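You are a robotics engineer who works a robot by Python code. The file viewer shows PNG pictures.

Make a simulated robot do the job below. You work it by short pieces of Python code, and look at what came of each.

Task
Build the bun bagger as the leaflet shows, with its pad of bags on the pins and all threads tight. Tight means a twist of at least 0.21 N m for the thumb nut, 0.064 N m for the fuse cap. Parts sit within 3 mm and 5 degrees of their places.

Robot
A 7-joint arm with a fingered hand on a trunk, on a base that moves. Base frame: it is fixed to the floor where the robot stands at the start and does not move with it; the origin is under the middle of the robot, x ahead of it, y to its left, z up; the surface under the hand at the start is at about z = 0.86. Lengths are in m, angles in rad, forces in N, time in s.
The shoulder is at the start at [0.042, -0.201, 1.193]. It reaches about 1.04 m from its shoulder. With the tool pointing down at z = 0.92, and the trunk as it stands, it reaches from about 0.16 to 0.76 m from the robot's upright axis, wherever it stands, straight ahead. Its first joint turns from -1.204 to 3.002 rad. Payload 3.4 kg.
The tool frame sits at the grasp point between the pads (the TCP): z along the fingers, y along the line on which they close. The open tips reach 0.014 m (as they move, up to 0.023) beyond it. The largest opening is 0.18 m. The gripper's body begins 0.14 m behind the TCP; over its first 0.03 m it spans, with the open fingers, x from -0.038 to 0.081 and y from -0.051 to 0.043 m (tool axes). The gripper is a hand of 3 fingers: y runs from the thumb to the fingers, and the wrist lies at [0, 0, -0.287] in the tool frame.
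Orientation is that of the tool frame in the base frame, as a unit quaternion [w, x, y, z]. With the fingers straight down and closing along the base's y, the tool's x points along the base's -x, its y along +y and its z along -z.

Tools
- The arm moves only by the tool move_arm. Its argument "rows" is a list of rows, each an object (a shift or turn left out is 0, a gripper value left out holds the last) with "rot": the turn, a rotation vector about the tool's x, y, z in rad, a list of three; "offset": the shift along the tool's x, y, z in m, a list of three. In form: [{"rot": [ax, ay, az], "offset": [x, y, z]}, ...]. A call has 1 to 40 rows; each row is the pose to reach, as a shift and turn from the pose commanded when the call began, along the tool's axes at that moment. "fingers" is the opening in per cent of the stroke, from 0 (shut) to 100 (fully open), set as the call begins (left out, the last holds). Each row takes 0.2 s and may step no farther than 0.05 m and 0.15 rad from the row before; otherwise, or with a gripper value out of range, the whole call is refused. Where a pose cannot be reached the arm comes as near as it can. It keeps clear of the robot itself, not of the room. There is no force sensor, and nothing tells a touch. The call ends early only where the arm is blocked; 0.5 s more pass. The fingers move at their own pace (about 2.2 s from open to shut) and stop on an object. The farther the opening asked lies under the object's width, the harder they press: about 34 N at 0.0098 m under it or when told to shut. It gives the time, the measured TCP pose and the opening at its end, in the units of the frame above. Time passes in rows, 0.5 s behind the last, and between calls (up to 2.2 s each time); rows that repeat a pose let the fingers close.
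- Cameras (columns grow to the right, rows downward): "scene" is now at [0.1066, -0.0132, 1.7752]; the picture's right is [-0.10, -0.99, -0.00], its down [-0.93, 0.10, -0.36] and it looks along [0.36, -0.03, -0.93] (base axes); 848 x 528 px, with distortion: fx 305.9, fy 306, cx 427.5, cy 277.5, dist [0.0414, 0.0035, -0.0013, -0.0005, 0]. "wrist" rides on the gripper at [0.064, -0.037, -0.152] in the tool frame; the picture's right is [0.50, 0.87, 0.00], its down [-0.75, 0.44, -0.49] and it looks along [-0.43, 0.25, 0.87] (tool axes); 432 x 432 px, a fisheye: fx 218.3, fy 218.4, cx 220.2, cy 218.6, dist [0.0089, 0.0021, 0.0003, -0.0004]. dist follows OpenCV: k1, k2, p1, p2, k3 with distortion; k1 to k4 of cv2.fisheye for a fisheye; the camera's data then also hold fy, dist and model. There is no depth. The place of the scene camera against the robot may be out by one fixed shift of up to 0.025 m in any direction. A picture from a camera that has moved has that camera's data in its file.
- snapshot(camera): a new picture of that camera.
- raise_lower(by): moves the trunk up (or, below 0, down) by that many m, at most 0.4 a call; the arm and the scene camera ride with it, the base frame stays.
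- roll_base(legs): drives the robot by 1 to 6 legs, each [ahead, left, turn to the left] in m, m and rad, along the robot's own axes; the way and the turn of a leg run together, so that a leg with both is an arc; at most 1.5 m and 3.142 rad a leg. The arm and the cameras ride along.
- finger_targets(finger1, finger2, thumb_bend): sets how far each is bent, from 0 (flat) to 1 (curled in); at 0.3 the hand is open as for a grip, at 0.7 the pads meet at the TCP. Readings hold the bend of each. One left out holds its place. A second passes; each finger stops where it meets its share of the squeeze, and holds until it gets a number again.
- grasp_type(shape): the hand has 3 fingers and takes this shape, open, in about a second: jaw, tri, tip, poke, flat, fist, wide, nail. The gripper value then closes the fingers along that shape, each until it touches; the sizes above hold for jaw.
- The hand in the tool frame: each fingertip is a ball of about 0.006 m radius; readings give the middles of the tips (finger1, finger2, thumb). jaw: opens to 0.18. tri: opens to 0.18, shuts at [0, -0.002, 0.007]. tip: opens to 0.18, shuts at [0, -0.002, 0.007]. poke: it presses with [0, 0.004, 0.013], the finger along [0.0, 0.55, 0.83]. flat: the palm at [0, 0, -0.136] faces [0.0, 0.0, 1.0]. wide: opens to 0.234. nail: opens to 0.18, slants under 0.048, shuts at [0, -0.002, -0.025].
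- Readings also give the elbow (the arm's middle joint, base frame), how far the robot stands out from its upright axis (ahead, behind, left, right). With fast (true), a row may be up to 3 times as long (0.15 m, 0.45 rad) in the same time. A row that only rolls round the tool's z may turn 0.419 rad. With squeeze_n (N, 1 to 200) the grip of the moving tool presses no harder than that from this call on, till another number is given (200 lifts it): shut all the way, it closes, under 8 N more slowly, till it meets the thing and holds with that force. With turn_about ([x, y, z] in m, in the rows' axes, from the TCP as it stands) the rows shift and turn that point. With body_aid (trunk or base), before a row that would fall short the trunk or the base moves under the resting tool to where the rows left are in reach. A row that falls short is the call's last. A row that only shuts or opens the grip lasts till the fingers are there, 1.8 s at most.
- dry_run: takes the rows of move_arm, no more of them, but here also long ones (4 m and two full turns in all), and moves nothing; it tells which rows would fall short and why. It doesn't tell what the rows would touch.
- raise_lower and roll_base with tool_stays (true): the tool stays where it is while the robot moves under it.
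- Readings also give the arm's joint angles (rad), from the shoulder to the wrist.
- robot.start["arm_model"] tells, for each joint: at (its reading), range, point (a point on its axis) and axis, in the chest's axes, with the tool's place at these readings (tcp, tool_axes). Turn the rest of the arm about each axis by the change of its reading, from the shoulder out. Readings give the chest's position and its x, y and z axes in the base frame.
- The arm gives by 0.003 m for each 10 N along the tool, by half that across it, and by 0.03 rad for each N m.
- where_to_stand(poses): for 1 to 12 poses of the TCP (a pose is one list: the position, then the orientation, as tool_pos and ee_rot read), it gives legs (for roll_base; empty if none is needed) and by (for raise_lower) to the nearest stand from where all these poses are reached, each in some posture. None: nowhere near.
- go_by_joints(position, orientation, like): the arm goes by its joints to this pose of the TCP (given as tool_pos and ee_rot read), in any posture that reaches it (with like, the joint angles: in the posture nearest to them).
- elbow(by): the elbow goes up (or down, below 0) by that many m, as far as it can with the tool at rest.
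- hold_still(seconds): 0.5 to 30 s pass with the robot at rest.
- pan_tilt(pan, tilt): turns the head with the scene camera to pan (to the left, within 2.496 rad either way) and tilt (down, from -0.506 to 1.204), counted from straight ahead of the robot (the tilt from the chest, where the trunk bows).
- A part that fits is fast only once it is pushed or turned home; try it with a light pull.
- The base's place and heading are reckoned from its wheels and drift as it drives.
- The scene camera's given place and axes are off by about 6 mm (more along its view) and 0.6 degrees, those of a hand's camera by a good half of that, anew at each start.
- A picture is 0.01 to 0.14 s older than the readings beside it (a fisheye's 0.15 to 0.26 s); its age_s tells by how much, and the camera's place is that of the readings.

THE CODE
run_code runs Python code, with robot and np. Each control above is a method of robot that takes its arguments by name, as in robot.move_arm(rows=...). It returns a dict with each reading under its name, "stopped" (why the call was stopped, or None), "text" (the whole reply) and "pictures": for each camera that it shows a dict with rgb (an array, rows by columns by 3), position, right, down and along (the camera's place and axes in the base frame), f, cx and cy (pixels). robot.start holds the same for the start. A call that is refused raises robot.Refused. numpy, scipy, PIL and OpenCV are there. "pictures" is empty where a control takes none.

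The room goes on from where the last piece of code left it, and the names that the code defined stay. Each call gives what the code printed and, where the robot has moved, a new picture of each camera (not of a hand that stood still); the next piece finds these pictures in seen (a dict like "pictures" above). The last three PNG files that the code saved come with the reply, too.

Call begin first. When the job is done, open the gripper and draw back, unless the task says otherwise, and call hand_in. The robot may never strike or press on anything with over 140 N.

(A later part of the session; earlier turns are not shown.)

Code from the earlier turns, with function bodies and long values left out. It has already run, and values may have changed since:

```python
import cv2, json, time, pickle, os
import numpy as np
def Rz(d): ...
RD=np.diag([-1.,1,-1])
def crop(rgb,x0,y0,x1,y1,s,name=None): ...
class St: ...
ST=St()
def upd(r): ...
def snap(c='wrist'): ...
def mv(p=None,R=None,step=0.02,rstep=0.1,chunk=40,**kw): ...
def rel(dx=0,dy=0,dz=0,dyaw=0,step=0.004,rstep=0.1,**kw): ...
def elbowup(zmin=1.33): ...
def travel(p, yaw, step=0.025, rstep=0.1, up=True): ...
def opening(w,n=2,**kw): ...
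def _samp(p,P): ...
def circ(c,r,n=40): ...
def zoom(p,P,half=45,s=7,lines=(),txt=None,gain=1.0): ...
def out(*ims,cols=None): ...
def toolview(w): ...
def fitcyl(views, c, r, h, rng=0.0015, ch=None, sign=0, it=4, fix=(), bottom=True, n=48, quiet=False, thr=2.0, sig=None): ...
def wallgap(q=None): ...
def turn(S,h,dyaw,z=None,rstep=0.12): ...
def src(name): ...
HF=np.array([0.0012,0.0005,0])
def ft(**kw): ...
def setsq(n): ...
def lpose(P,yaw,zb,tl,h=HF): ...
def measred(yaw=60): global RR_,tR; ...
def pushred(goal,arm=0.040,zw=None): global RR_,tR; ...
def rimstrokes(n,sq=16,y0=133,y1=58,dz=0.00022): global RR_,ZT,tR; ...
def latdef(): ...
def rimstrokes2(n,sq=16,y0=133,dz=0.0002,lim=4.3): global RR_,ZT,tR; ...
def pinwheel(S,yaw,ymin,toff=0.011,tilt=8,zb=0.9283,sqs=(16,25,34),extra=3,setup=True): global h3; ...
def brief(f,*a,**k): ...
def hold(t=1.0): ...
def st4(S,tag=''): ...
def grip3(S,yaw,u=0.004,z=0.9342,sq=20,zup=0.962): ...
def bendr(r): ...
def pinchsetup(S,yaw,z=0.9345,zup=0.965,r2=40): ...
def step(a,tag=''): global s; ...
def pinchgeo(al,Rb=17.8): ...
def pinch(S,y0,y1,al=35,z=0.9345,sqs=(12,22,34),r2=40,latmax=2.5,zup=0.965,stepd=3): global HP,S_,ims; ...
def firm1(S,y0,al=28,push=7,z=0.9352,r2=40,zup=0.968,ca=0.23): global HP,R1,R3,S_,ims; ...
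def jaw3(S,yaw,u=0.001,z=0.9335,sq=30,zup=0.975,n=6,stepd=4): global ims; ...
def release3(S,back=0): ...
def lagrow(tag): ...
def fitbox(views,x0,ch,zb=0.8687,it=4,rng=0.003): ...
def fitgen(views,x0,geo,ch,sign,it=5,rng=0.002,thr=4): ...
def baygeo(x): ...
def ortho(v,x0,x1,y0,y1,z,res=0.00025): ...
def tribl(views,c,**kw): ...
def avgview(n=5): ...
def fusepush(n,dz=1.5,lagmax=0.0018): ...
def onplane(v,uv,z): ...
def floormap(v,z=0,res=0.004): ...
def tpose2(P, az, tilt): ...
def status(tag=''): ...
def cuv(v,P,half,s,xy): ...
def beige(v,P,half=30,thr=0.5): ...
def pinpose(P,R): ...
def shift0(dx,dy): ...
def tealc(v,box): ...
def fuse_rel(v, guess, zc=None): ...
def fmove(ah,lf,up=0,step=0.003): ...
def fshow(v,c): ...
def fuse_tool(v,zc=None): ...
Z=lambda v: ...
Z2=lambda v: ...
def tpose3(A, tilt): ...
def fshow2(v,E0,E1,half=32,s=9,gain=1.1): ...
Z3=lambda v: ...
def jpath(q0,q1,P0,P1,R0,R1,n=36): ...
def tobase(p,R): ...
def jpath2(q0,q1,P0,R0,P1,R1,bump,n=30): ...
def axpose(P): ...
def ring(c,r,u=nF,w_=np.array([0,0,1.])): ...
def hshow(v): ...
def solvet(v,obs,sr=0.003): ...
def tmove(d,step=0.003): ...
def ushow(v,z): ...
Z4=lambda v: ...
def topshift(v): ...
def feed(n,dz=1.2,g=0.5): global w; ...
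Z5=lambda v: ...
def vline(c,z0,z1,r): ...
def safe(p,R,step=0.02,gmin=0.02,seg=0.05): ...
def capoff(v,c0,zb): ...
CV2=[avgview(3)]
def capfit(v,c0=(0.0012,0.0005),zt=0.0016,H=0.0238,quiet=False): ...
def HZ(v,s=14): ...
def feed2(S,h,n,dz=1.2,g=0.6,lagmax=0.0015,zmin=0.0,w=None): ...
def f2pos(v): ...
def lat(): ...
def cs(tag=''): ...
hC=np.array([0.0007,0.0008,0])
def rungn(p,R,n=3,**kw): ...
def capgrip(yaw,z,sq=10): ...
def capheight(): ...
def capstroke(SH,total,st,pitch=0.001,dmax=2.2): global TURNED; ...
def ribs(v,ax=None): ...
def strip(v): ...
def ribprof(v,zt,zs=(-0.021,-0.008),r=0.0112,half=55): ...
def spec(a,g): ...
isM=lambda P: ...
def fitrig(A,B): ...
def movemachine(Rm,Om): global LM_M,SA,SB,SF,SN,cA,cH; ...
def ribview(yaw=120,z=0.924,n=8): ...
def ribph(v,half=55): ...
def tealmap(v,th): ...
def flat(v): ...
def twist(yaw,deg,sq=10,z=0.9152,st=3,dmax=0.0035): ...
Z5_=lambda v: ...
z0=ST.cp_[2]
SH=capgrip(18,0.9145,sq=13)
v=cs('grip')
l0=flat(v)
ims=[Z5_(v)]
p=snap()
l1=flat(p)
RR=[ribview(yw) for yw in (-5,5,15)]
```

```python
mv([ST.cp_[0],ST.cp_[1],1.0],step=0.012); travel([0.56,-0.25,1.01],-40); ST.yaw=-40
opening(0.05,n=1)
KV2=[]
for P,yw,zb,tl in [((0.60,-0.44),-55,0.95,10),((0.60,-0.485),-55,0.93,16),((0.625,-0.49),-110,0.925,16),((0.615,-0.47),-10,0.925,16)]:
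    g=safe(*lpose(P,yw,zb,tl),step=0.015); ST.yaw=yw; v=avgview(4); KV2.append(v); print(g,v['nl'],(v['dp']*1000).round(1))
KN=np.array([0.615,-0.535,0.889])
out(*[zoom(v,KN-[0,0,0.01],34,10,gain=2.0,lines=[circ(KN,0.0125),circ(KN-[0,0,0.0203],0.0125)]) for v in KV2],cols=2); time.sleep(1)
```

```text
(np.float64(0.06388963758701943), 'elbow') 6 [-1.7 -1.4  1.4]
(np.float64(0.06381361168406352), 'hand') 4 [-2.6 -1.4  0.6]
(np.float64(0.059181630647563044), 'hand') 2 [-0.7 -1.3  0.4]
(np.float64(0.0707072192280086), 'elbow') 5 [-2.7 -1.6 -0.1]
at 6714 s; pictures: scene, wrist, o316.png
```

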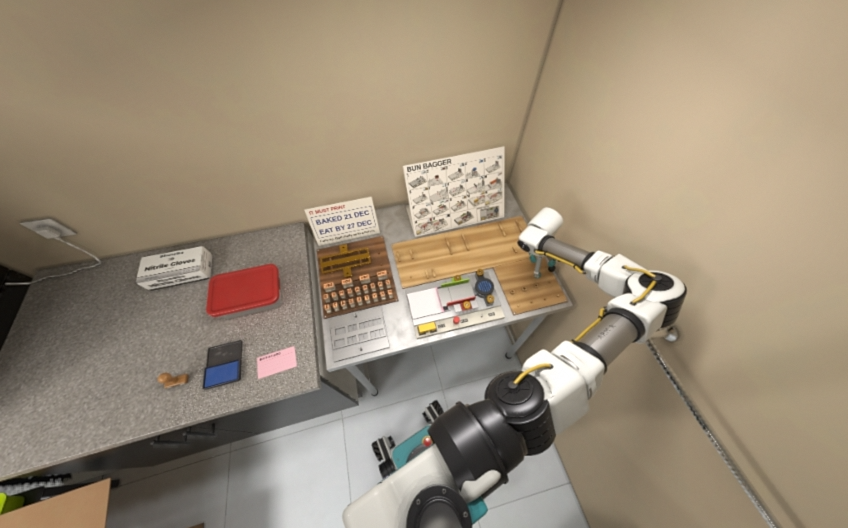

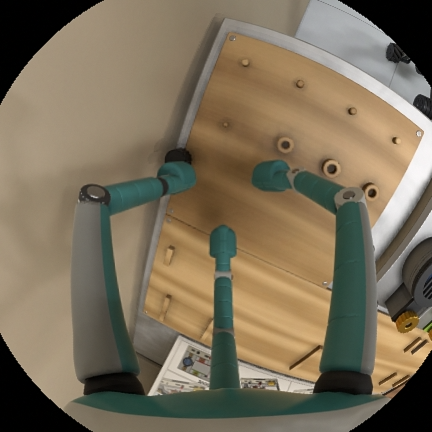

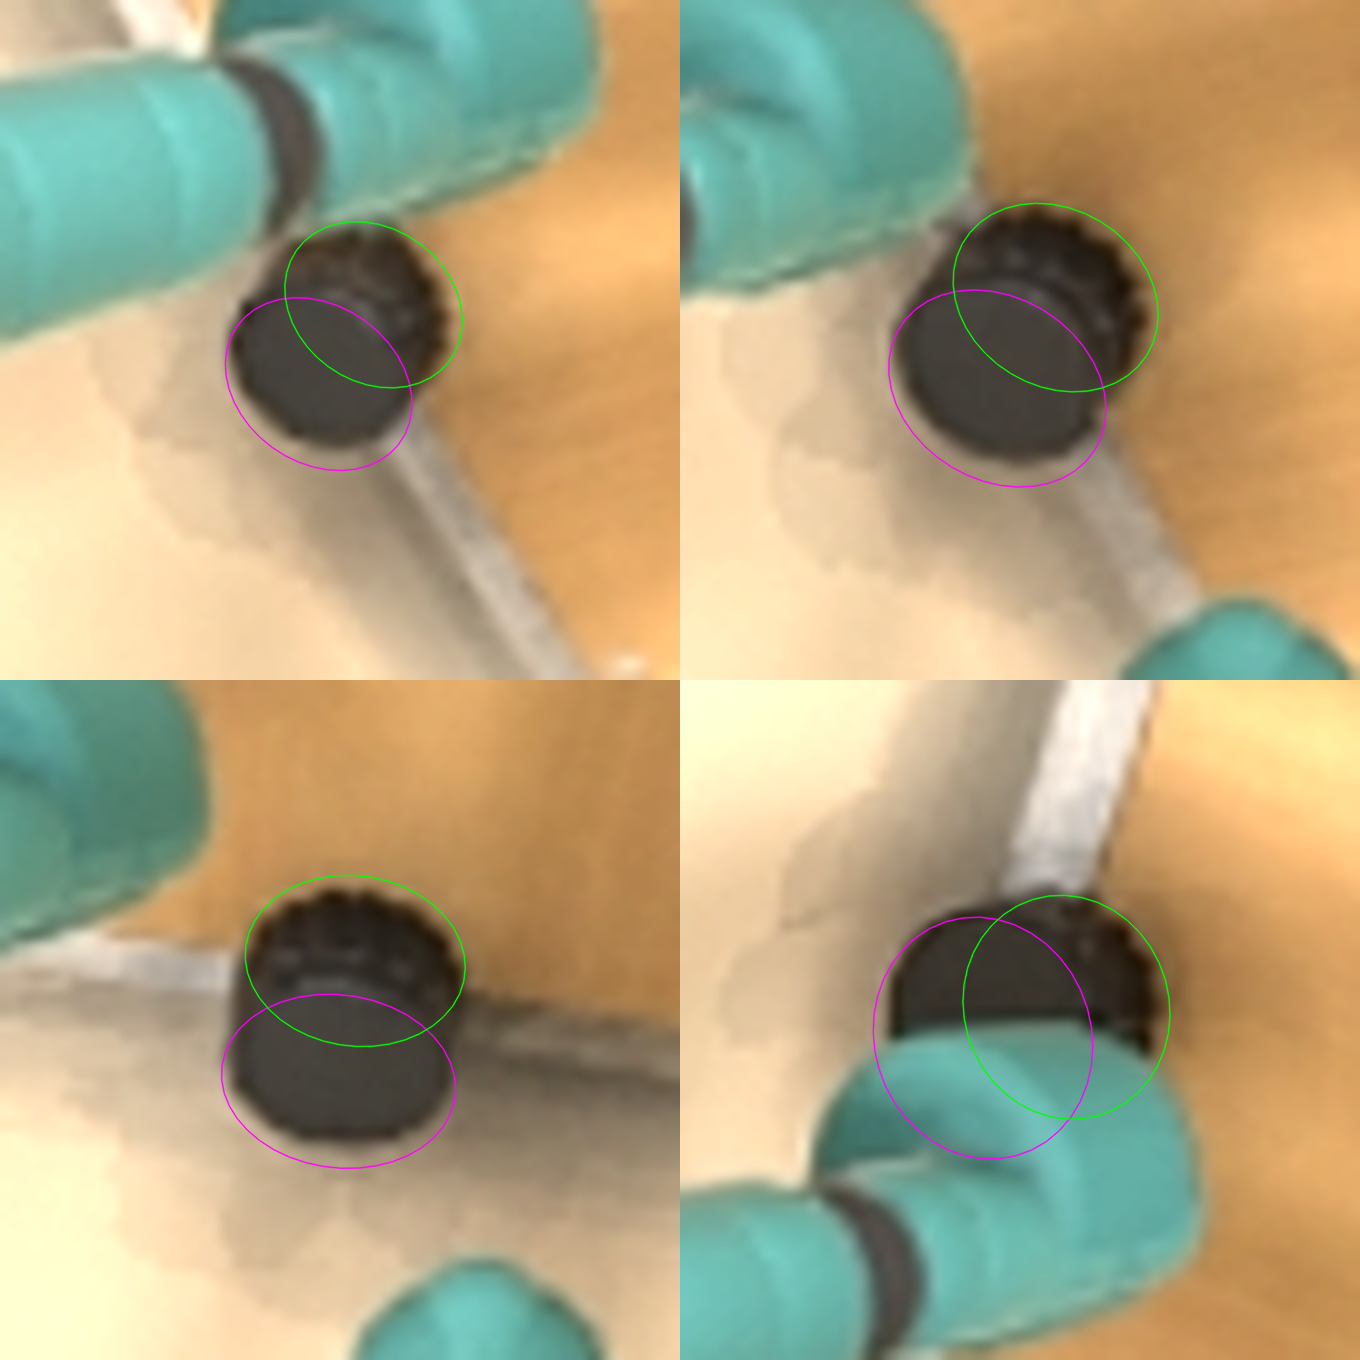

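```python
VV=KV2+[CV2[2],CV2[0]]
c,r,h=fitcyl(VV,np.array([0.6145,-0.535,0.885]),0.012,0.0155,rng=0.003,sign=1)
c2,r2,h2=fitcyl(KV2,c,r,h,rng=0.002,sign=1)
for v in VV: fitcyl(v,c,r,h,rng=0.002,sign=1,fix=('z','h'))
ims=[]
for v in [KV2[1],KV2[2],CV2[2]]:
    o=ortho(v,0.57,0.66,-0.575,-0.50,0.8687,0.00015); o=np.clip(o*1.6,0,255).astype(np.uint8).copy()
    cv2.circle(o,(int((-0.50-c[1])/0.00015),int((0.66-c[0])/0.00015)),int(r/0.00015),(255,0,255),1)
    for y in (-0.53,-0.54,-0.55,-0.56): cv2.line(o,(int((-0.5-y)/0.00015),0),(int((-0.5-y)/0.00015),40),(255,0,0),1)
    ims.append(o)
out(*ims,*[cv2.resize(zoom(v,c-[0,0,0.008],25,10,gain=2.5,lines=[circ(c,r),circ(c-[0,0,h],r)]),(500,600)) for v in [KV2[1],KV2[2],CV2[2]]],cols=3); time.sleep(1)
```

```text
cyl [ 614.48 -536.29  884.51] d 24.81 h 14.75 n 261 med 0.16 sd [0.07 0.12 0.23 0.07 0.3 ]
cyl [ 614.75 -536.51  884.21] d 24.77 h 14.78 n 169 med 0.17 sd [0.09 0.19 0.3  0.1  0.39]
cyl [ 614.33 -536.36  884.51] d 24.76 h 14.75 n 43 med 0.15 sd [0.16 0.15 0.01 0.11 0.01]
cyl [ 614.71 -536.32  884.51] d 24.76 h 14.75 n 48 med 0.21 sd [0.13 0.13 0.01 0.09 0.01]
cyl [ 614.86 -536.31  884.51] d 24.70 h 14.75 n 48 med 0.13 sd [0.11 0.13 0.01 0.08 0.01]
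cyl [ 614.31 -536.28  884.51] d 24.48 h 14.75 n 27 med 0.11 sd [0.26 0.14 0.01 0.17 0.01]
cyl [ 614.32 -536.2   884.51] d 24.95 h 14.75 n 48 med 0.11 sd [0.09 0.09 0.01 0.06 0.01]
cyl [ 614.38 -536.41  884.51] d 24.88 h 14.75 n 48 med 0.10 sd [0.12 0.13 0.01 0.09 0.01]
at 6714 s; pictures: o317.png
```

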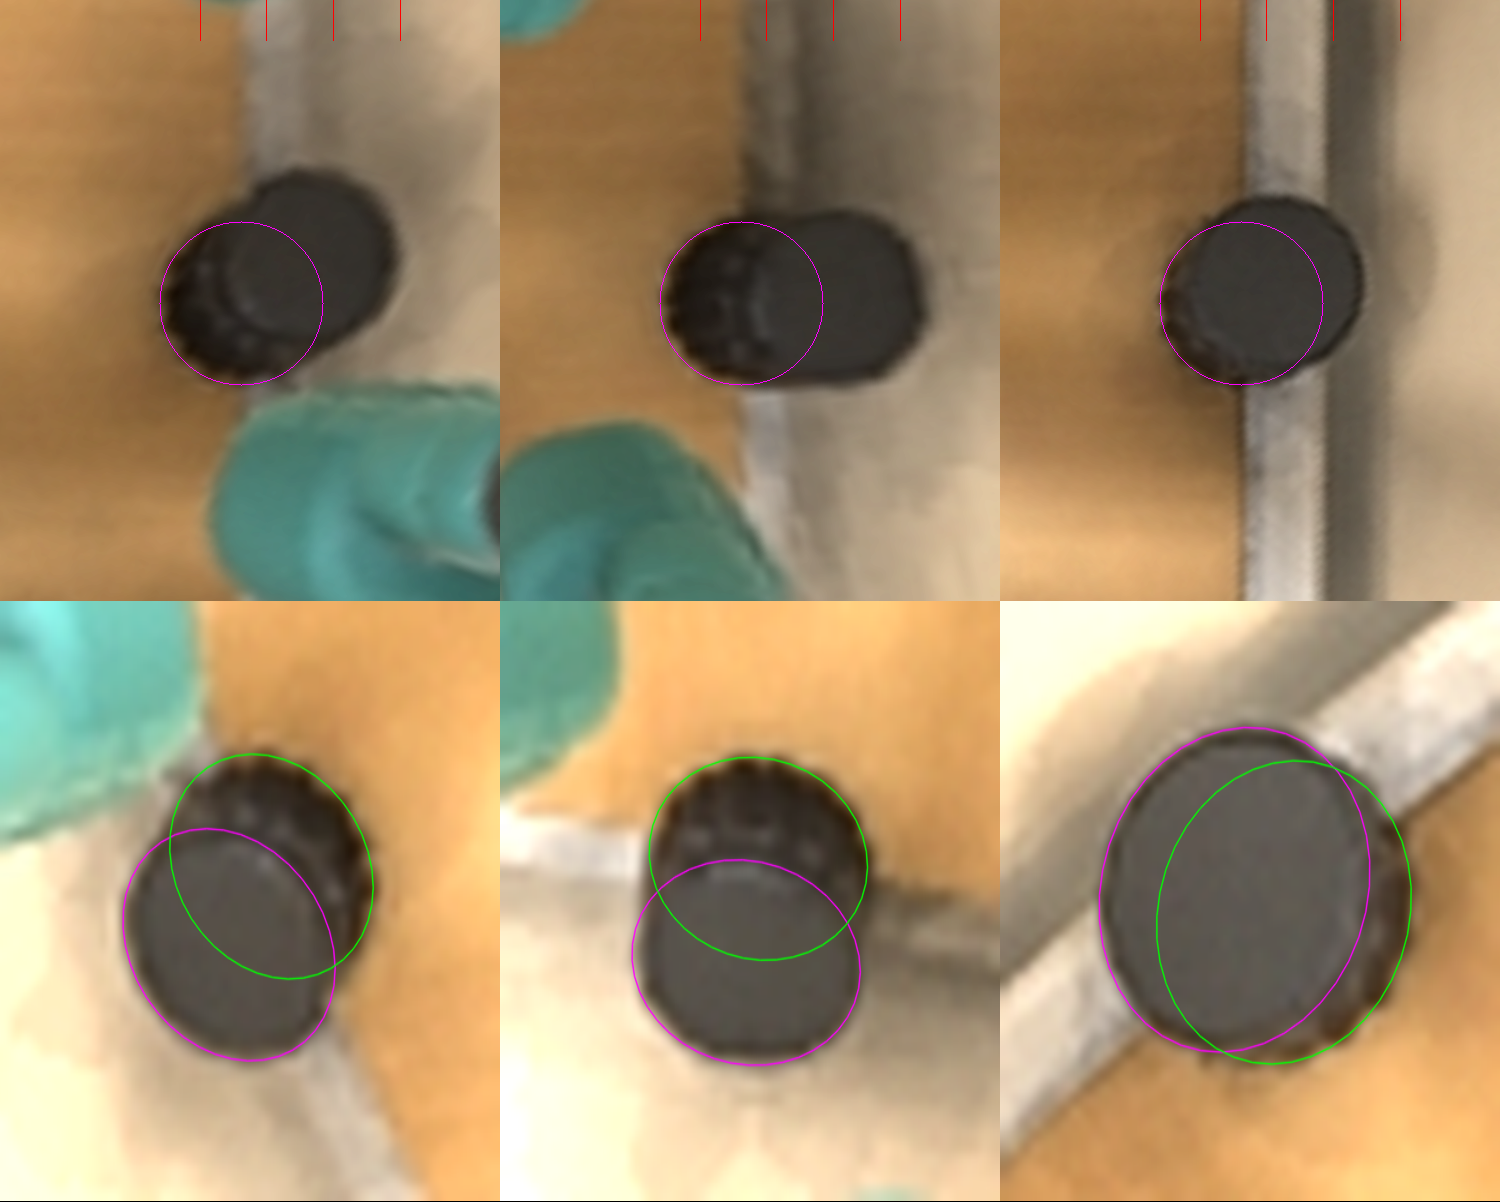

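```python
KN=np.array([0.6145,-0.5363,0.8845]); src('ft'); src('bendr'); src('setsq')
safe(*lpose((0.60,-0.42),-10,0.98,10)); ST.yaw=-10
travel([0.60,-0.40,0.99],-100); elbowup(1.33); travel([0.60,-0.40,0.99],-180); status()
ims=[]
for tb in (bendr(10),0.72,0.78,0.85):
    r=upd(robot.finger_targets(finger1=float(bendr(24)),finger2=float(bendr(24)),thumb_bend=float(tb))); hold(0.5); print(round(tb,3),(ST.tips*1000).round(1).tolist()); ims.append(crop(np.asarray(snap()['rgb']),60,120,380,420,2))
upd(robot.finger_targets(thumb_bend=float(bendr(10))))
out(*ims,cols=2); time.sleep(1)
```

```text
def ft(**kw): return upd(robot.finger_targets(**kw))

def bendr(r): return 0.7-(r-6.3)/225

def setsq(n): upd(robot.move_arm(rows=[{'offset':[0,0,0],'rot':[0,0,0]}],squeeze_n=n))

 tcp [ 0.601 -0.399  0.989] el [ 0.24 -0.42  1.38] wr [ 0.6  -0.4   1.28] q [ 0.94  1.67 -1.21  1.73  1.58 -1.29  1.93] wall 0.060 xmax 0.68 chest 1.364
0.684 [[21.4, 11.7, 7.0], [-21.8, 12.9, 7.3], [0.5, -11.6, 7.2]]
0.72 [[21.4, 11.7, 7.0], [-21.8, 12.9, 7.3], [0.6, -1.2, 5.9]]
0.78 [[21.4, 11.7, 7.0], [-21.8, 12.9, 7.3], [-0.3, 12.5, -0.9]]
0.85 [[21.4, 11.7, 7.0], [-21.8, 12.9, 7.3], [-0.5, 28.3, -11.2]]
at 6733 s; pictures: scene, wrist, o318.png
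```

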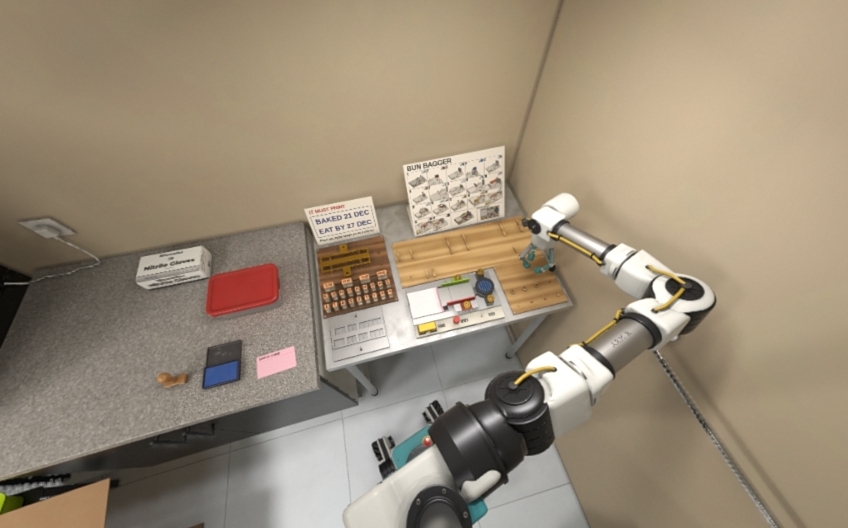

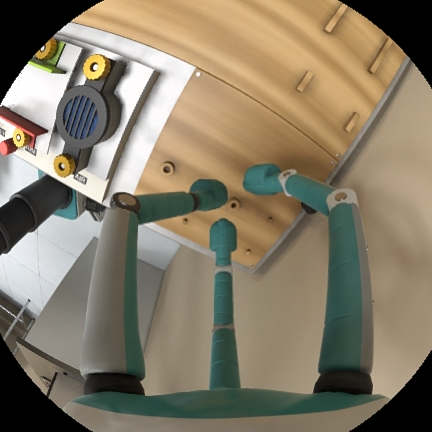

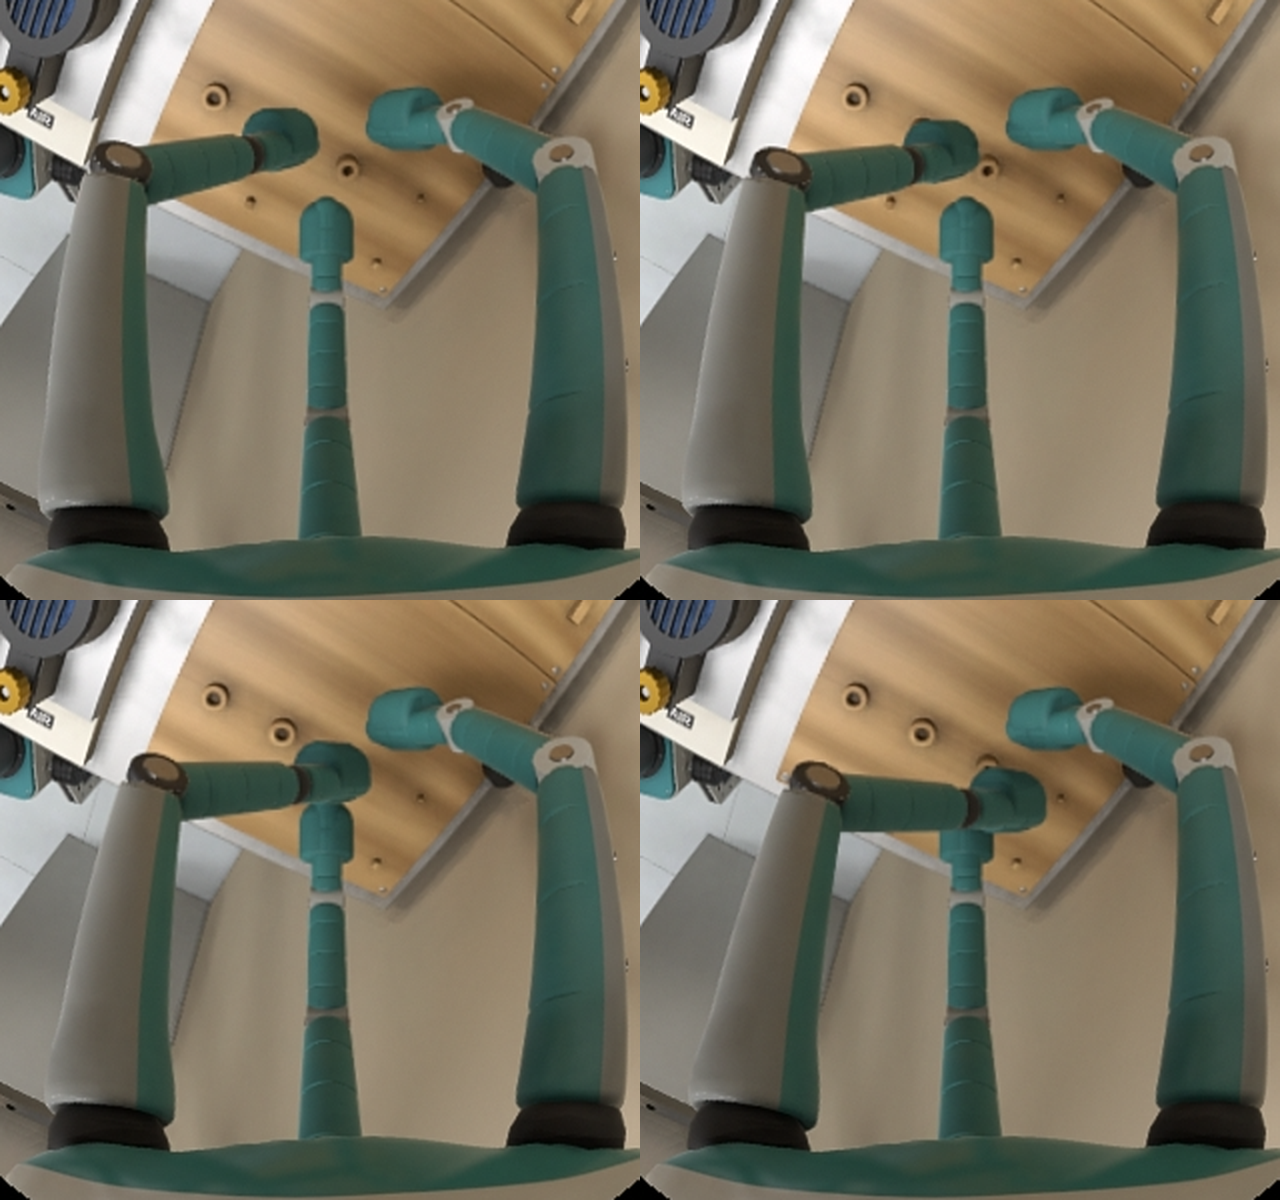

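```python
hK=np.array([0.0012,0.0108,0]); TL=15
setsq(4); ft(finger1=float(bendr(24.3)),finger2=float(bendr(24.3)),thumb_bend=float(bendr(12))); hold(0.5); print((ST.tips*1000).round(1).tolist())
PK=KN[:2]+[0,-0.001]
print(safe(*lpose(PK+[0,0.05],-180,0.95,TL,hK),step=0.015,gmin=0.01))
print(safe(*lpose(PK+[0,0.012],-180,0.915,TL,hK),step=0.008,gmin=0.008)); ST.yaw=-180
def kstate(tag=''):
    v=avgview(3); c,r,h=fitcyl(v,KN,0.0124,0.0148,rng=0.003,sign=1,fix=('z','h','r'),quiet=True)
    Rv=v['tR']@RD.T; mid=v['tp']+Rv@np.array([hK[0],hK[1],-0.007]); tw=np.array([v['tp']+Rv@(RD@p+np.array([HF[0],HF[1],0])) for p in ST.tips])
    print(tag,'n',v['nl'],'dp',(v['dp']*1000).round(1),'lag',((v['tp']-ST.cp_)*1000).round(1),'knob',(c[:2]*1000).round(1),'mid-knob',((mid-c)*1000).round(1),'tips-knob',((tw-c)*1000).round(1).tolist(),'gap',wallgap()); v['c']=c; v['mid']=mid; v['tw']=tw; return v
def KZ(v): return zoom(v,KN-[0,0,0.006],40,9,gain=1.8,lines=[circ(v['c'],0.0124),circ(v['c']-[0,0,0.0148],0.0124)]+[circ(t,0.006) for t in v['tw']])
v=kstate(); out(KZ(v)); time.sleep(1)
```

```text
[[21.4, 11.7, 7.0], [-21.8, 12.9, 7.3], [0.0, -14.1, 7.0]]
(np.float64(0.06651157121242779), 'hand')
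(np.float64(0.028077431196885216), 'hand')
 n 12 dp [-1.  -1.6  0.1] lag [-1.  -0.6 -1.7] knob [ 614.8 -535.6] mid-knob [-1.3  9.7 28.8] tips-knob [[20.1, 8.3, 29.1], [-23.1, 7.1, 29.2], [-1.3, 33.3, 22.5]] gap (np.float64(0.027771725366207534), 'hand')
at 6740 s; pictures: scene, wrist, o319.png
```

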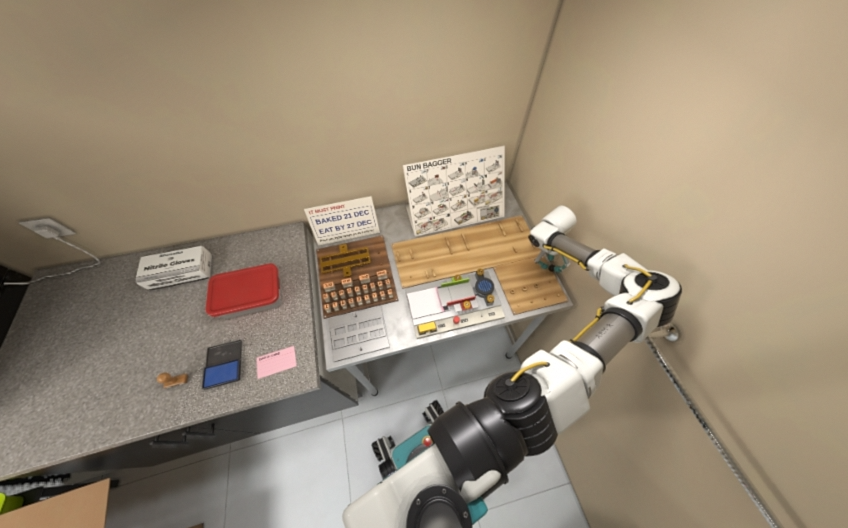

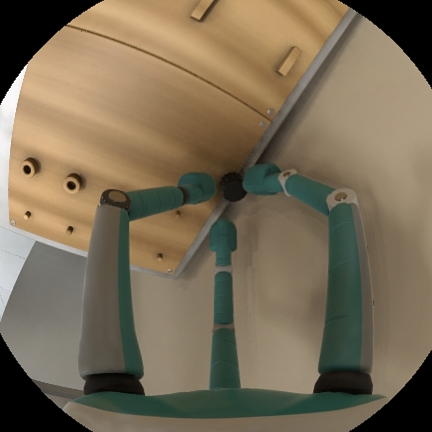

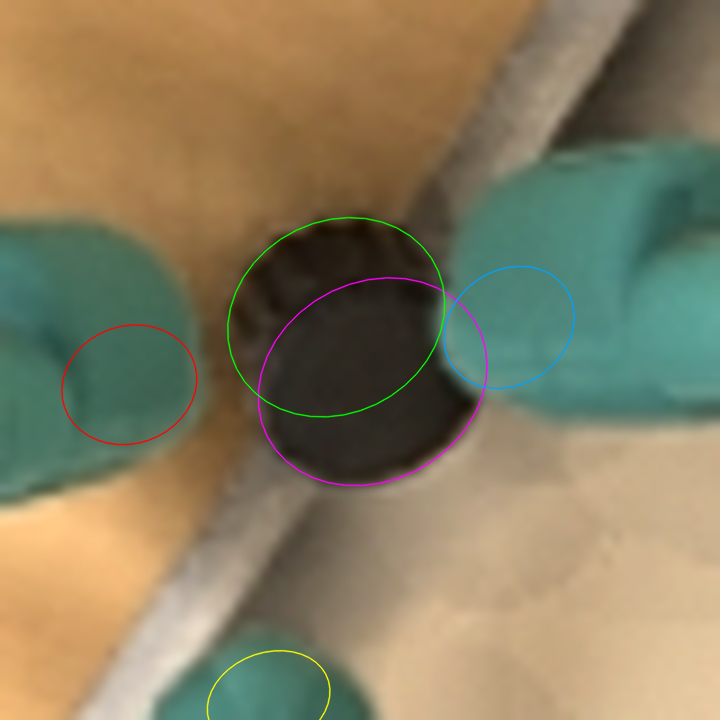

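```python
def kmove(v,goal,g=1.0,step=0.003):
    e=(np.array(goal)-(v['mid']-v['c'])*1000); rel(dx=e[0]*g,dy=e[1]*g,dz=e[2],step=step)
kmove(v,(0,3,20)); v=kstate('a'); ims=[KZ(v)]
kmove(v,(0,0,15),0.8); v=kstate('b'); print(lat()); ims.append(KZ(v))
out(*ims,cols=2); time.sleep(1)
```

```text
a n 10 dp [-1.4 -2.5 -0.5] lag [-1.3 -1.   0.4] knob [ 614.8 -535.9] mid-knob [-0.4  2.9 22.1] tips-knob [[21.0, 1.5, 22.4], [-22.2, 0.3, 22.6], [-0.4, 26.5, 15.8]] gap (np.float64(0.021566308604124895), 'hand')
b n 10 dp [-1.9 -1.5  0.1] lag [-0.9 -0.8 -0.3] knob [ 614.6 -535.7] mid-knob [ 0.6  0.6 14.3] tips-knob [[22.0, -0.8, 14.6], [-21.2, -2.0, 14.8], [0.6, 24.2, 8.1]] gap (np.float64(0.019578473919100725), 'hand')
24/0.6/7 25/0.3/7 14/0.0/7
at 6744 s; pictures: scene, wrist, o320.png
```

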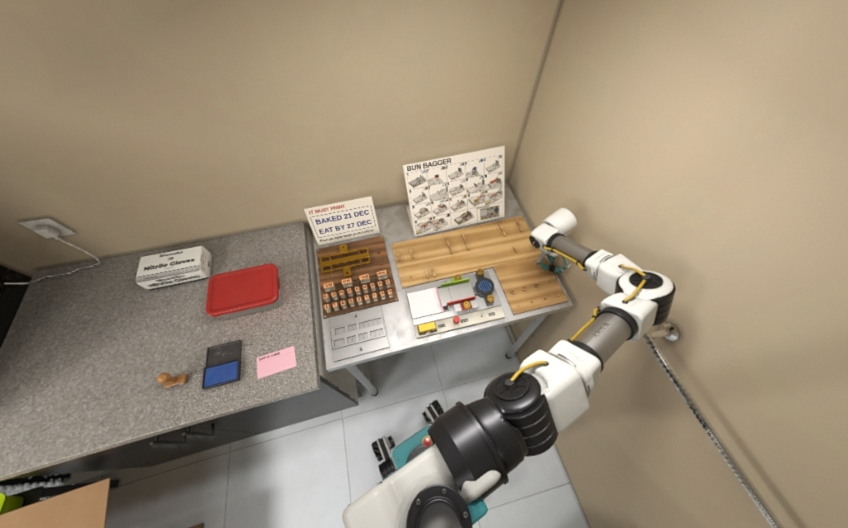

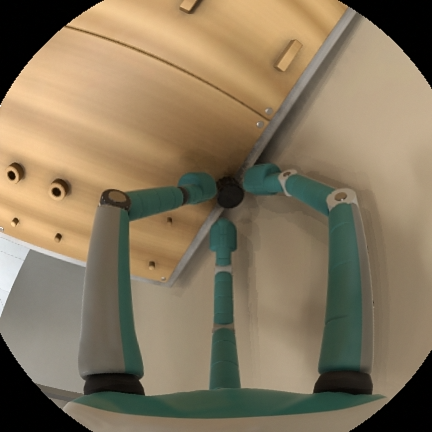

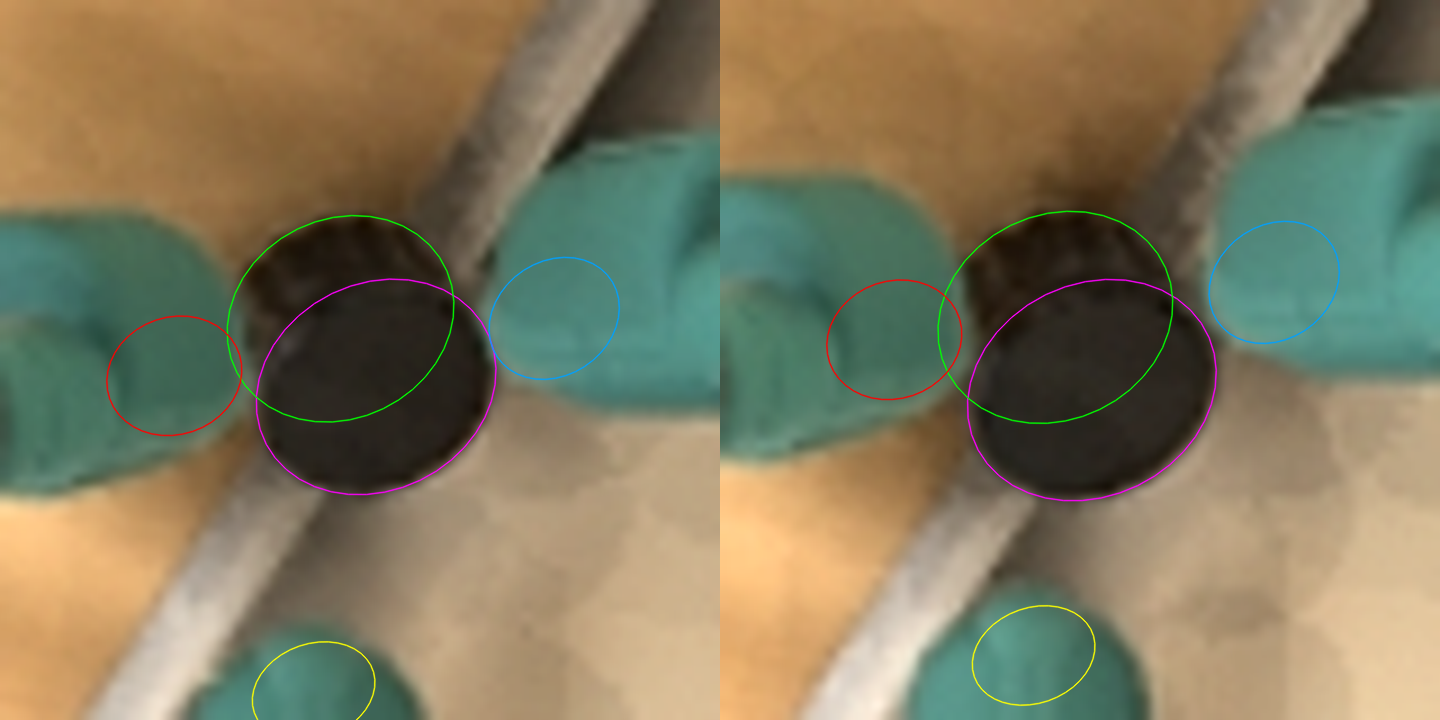

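```python
ims=[]; c00=v['c'].copy()
for zz in (8,3,-0.5,-2.5,-3.8):
    kmove(v,(-0.2,-0.6,zz),0.6,step=0.002); v=kstate(str(zz)); print('   ',lat()); ims.append(KZ(v))
    if np.linalg.norm(v['c']-c00)>0.0015 or (v['tp'][2]-ST.cp_[2])>0.0015: print('stop'); break
out(*[cv2.resize(i,(540,540)) for i in ims],cols=3); time.sleep(1)
```

```text
8 n 9 dp [-1.2 -1.9  0.1] lag [-0.3 -1.1 -0.4] knob [ 614.8 -535.8] mid-knob [ 0.5 -0.3  7.9] tips-knob [[21.9, -1.7, 8.2], [-21.3, -2.9, 8.4], [0.5, 23.2, 1.6]] gap (np.float64(0.0180944966856863), 'hand')
    24/0.6/7 25/0.3/7 14/0.0/7
3 n 7 dp [-1.6 -1.5  0.4] lag [-1.1 -0.5 -0.4] knob [ 614.8 -535.6] mid-knob [-0.7 -0.1  3. ] tips-knob [[20.7, -1.4, 3.3], [-22.5, -2.7, 3.4], [-0.7, 23.5, -3.3]] gap (np.float64(0.01908944202492202), 'hand')
    24/0.6/7 25/0.3/7 14/0.0/7
-0.5 n 6 dp [-1.9 -2.2  0.1] lag [-0.2 -0.1 -0.3] knob [ 614.8 -535.8] mid-knob [ 0.5  0.2 -0.4] tips-knob [[21.9, -1.1, -0.2], [-21.3, -2.4, 0.1], [0.4, 23.8, -6.7]] gap (np.float64(0.018604012775140788), 'hand')
    24/0.6/7 25/0.3/7 14/0.0/7
-2.5 n 6 dp [-0.7 -1.2 -0. ] lag [-0.2 -0.  -0. ] knob [ 614.8 -535.6] mid-knob [ 0.  -0.4 -2.2] tips-knob [[21.4, -1.7, -1.9], [-21.8, -3.0, -1.8], [-0.0, 23.2, -8.5]] gap (np.float64(0.0184765097460442), 'hand')
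    24/0.6/7 25/0.3/7 14/0.0/7
-3.8 n 7 dp [-0.7 -0.8  0.6] lag [ 0.4 -0.6 -0.1] knob [ 614.7 -535.8] mid-knob [ 0.6 -0.9 -3.9] tips-knob [[22.0, -2.2, -3.7], [-21.2, -3.5, -3.5], [-0.2, 21.3, -10.1]] gap (np.float64(0.017591573808397154), 'hand')
    24/0.6/7 25/0.3/7 13/0.7/7
at 6750 s; pictures: scene, wrist, o321.png
```

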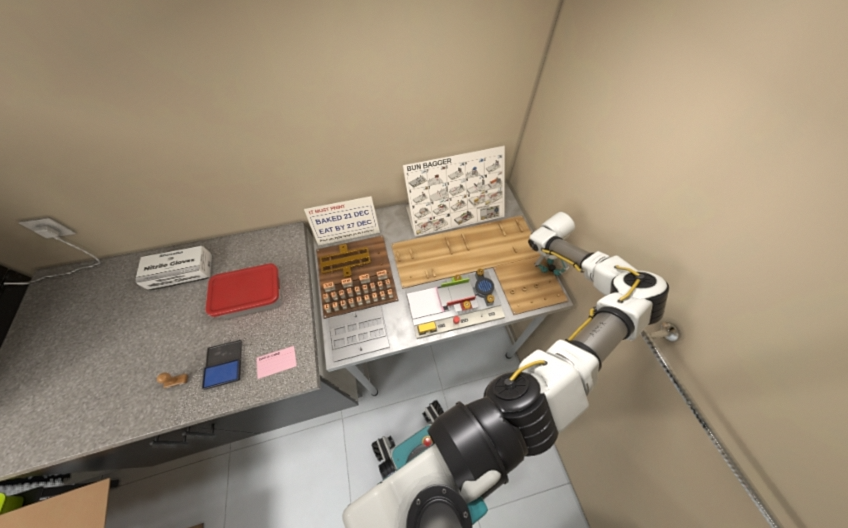

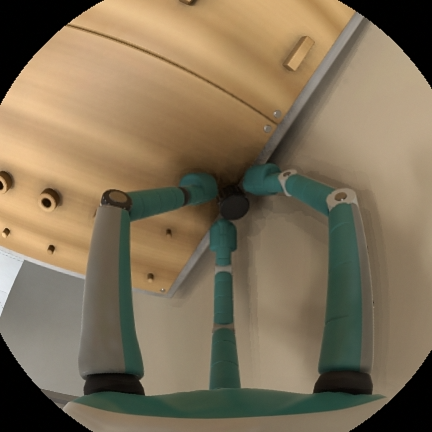

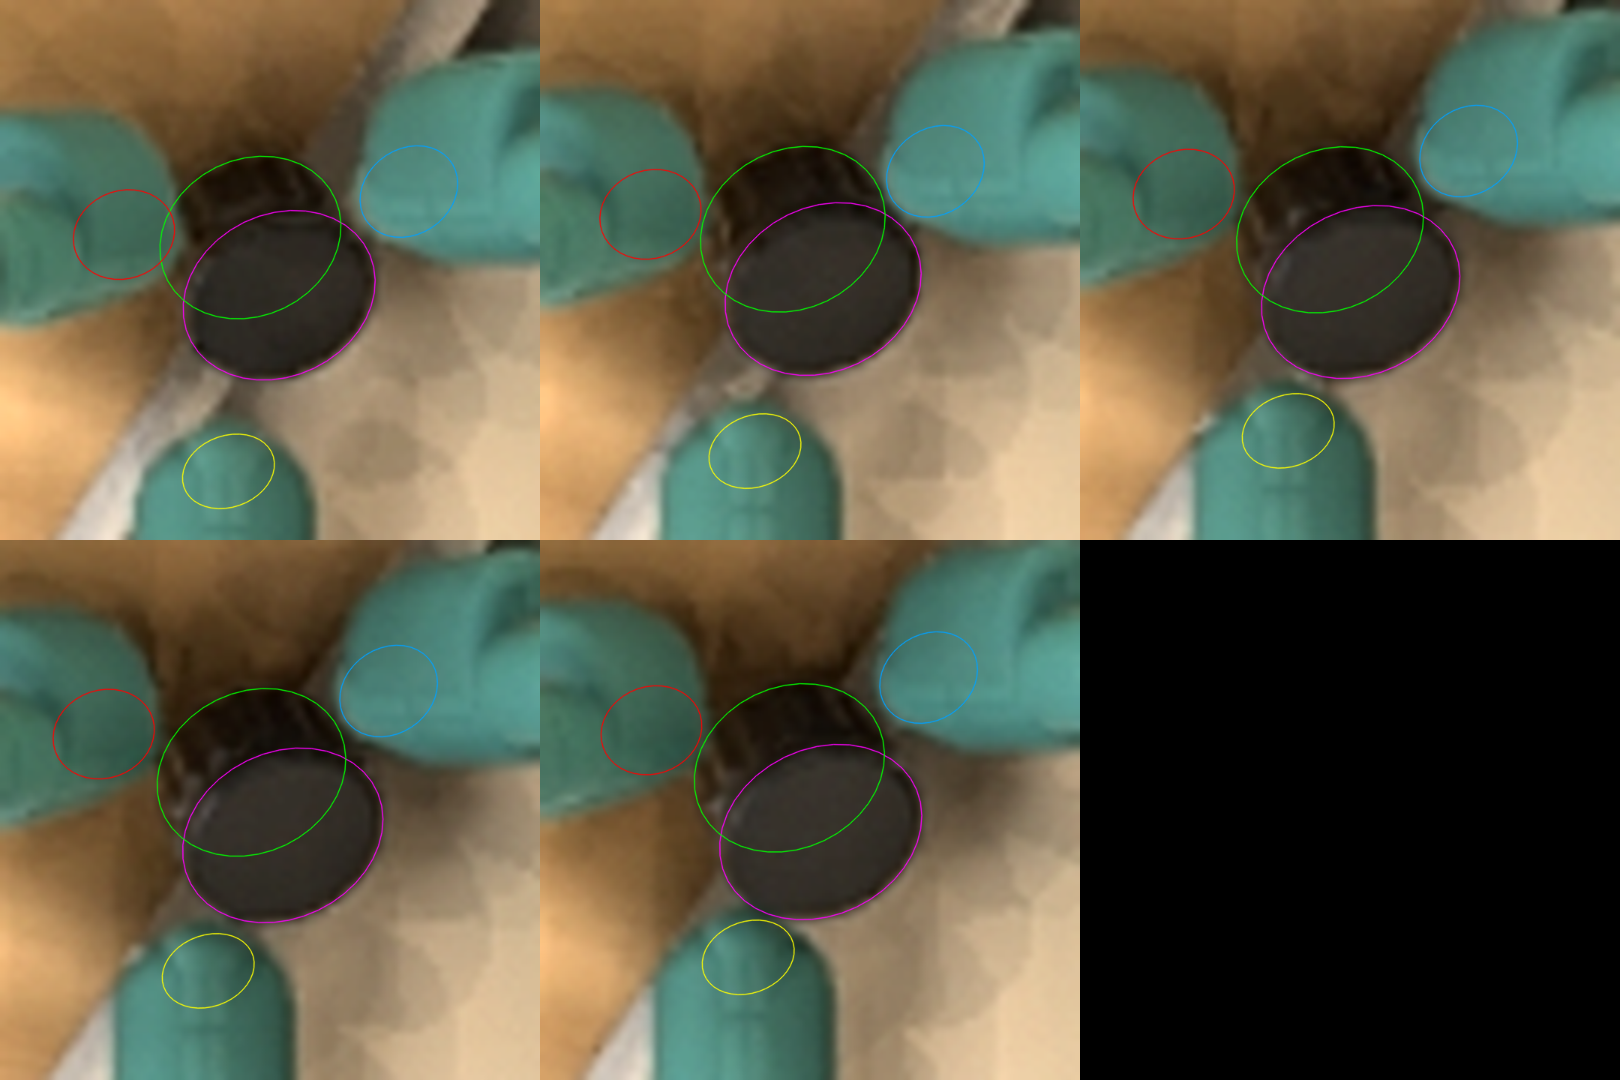

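```python
setsq(3); ft(finger1=float(bendr(21.5)),finger2=float(bendr(21.5))); v=kstate('21.5'); print('   ',lat()); ims=[KZ(v)]
ft(finger1=float(bendr(18.5)),finger2=float(bendr(18.5))); v=kstate('18.5'); print('   ',lat()); ims.append(KZ(v))
rel(dy=3,dz=0.5,step=0.0015); KN=KN+[0,0.003,0]; v=kstate('drag3'); print('   ',lat()); ims.append(KZ(v))
out(*[cv2.resize(i,(600,600)) for i in ims],cols=3); time.sleep(1)
```

```text
21.5 n 7 dp [-0.6 -0.8  0.8] lag [ 0.4 -0.6  0.3] knob [ 615.  -535.9] mid-knob [ 0.3 -0.9 -3.5] tips-knob [[18.6, -0.9, -3.4], [-18.8, -2.6, -3.6], [0.2, 22.3, -9.9]] gap (np.float64(0.017690733352197285), 'hand')
    21/0.1/7 22/0.8/8 14/0.0/7
18.5 n 6 dp [-1.5 -1.3 -0.7] lag [-0.  -0.2  0.5] knob [ 615.5 -536.4] mid-knob [-0.6  0.1 -3.4] tips-knob [[17.2, -1.0, -3.4], [-18.7, -0.7, -2.7], [-1.0, 22.2, -10.1]] gap (np.float64(0.019296150162806835), 'hand')
    21/-0.9/7 21/0.6/7 13/0.4/8
drag3 n 8 dp [-2.6 -1.3  0.7] lag [ 0.  -0.   0.2] knob [ 615.2 -533.5] mid-knob [-0.3  0.3 -3.1] tips-knob [[16.9, 0.3, -2.8], [-18.1, -0.4, -3.5], [-0.1, 22.7, -8.5]] gap (np.float64(0.02236042267135563), 'hand')
    20/-0.4/7 21/0.5/8 13/-0.2/6
at 6756 s; pictures: scene, wrist, o322.png
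```

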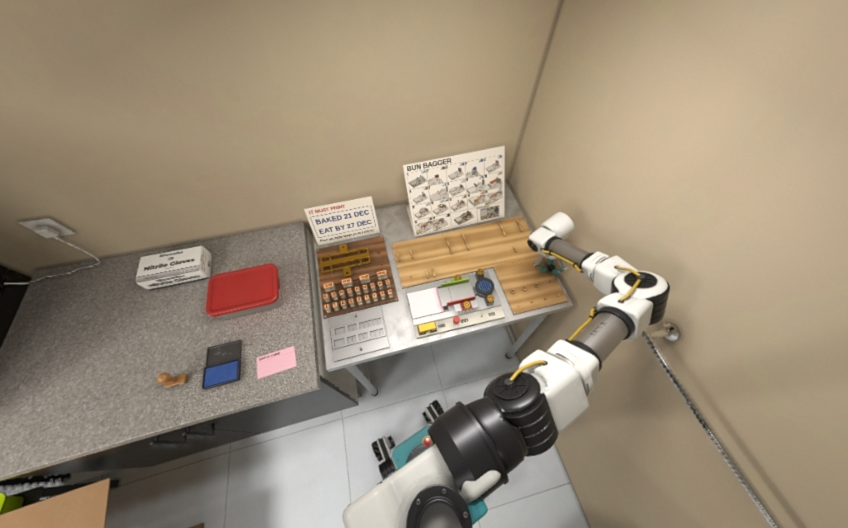

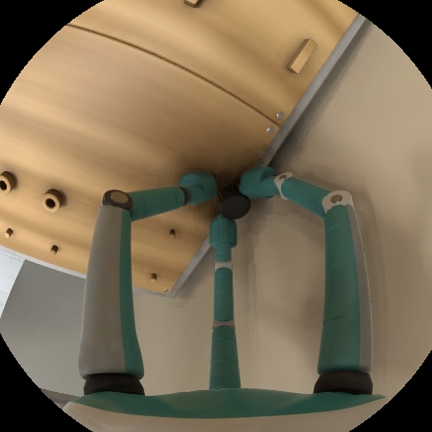

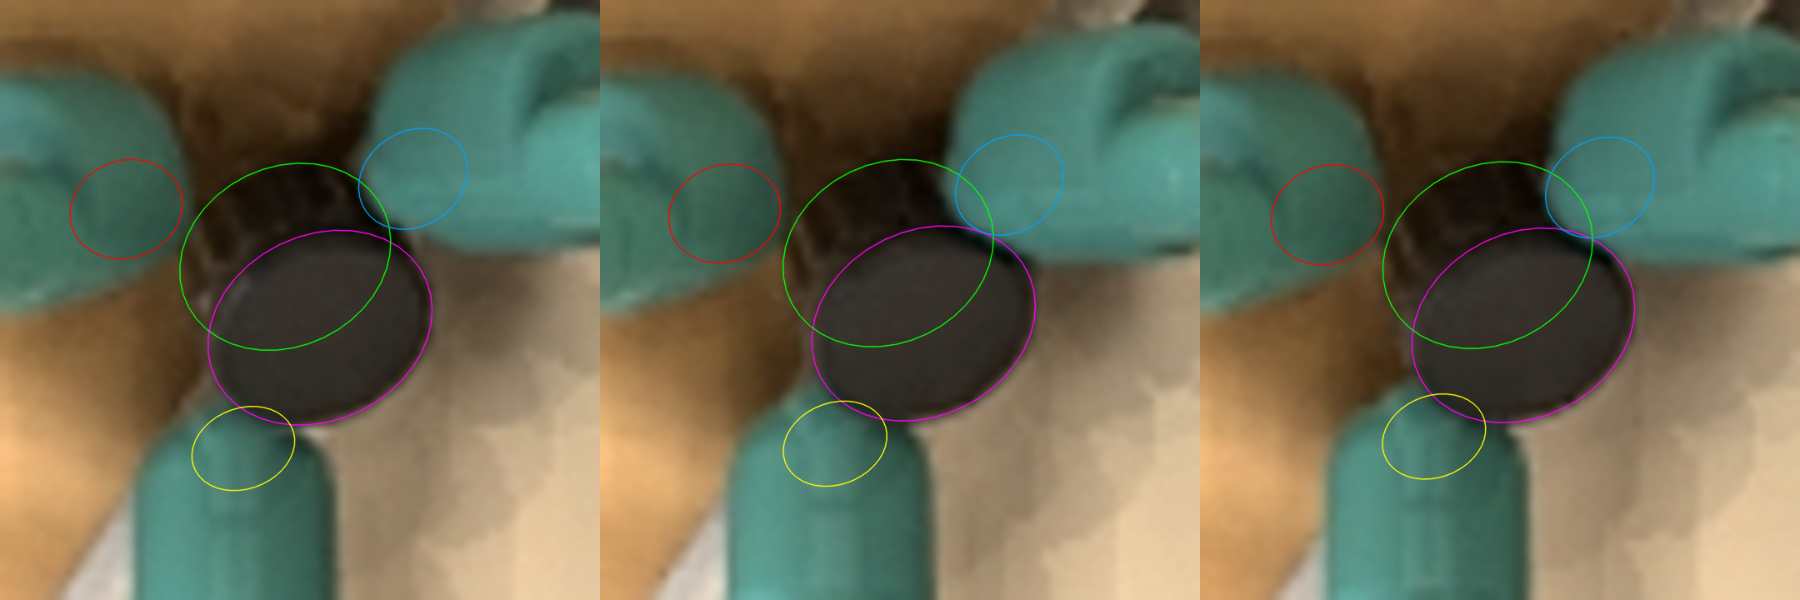

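```python
ims=[]
for dy in (6,12,25,30,30):
    dz=np.clip(-2.6-(v['mid'][2]-0.8845)*1000,-1,1)
    rel(dy=dy,dz=dz,step=0.003); KN=np.r_[v['c'][:2]+[0,dy/1000],0.8845]; v=kstate('drag'); ims.append(KZ(v))
    if np.linalg.norm((v['mid']-v['c'])[:2])>0.003: print('left behind'); break
out(*[cv2.resize(i,(500,500)) for i in ims],cols=3); time.sleep(1)
```

```text
drag n 8 dp [-2.1 -0.4  0.5] lag [-0.3 -0.7  0.4] knob [ 614.2 -529.1] mid-knob [ 0.4  1.3 -2.4] tips-knob [[17.6, 1.3, -2.1], [-17.4, 0.6, -2.7], [0.5, 23.6, -7.8]] gap (np.float64(0.02731610643240523), 'hand')
drag n 7 dp [-1.6 -1.7  0.8] lag [-0.1 -0.1 -0.1] knob [ 614.7 -516. ] mid-knob [ 0.1  0.8 -3.1] tips-knob [[17.3, 0.7, -2.8], [-17.7, 0.0, -3.4], [0.2, 23.1, -8.4]] gap (np.float64(0.04019470639501621), 'hand')
drag n 3 dp [-0.2 -1.8 -0. ] lag [-0.4 -0.6 -0.8] knob [ 614.5 -491.4] mid-knob [ 0.   0.6 -3.3] tips-knob [[17.2, 0.6, -3.1], [-17.8, -0.1, -3.6], [0.2, 23.0, -8.7]] gap (np.float64(0.06578688236493652), 'hand')
drag n 8 dp [-1.5 -1.6  0.9] lag [-0.4  0.6 -0.4] knob [ 614.  -460.9] mid-knob [ 0.5  1.4 -2.1] tips-knob [[17.7, 1.4, -1.9], [-17.3, 0.7, -2.4], [0.7, 23.8, -7.5]] gap (np.float64(0.07782712569259836), 'elbow')
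drag n 8 dp [-1.7 -2.6 -0.3] lag [-0.9 -1.  -0.2] knob [ 613.6 -432.4] mid-knob [ 0.4  1.3 -2.4] tips-knob [[17.6, 1.3, -2.1], [-17.4, 0.5, -2.7], [0.6, 23.7, -7.8]] gap (np.float64(0.07968007897431639), 'elbow')
at 6769 s; pictures: scene, wrist, o323.png
```

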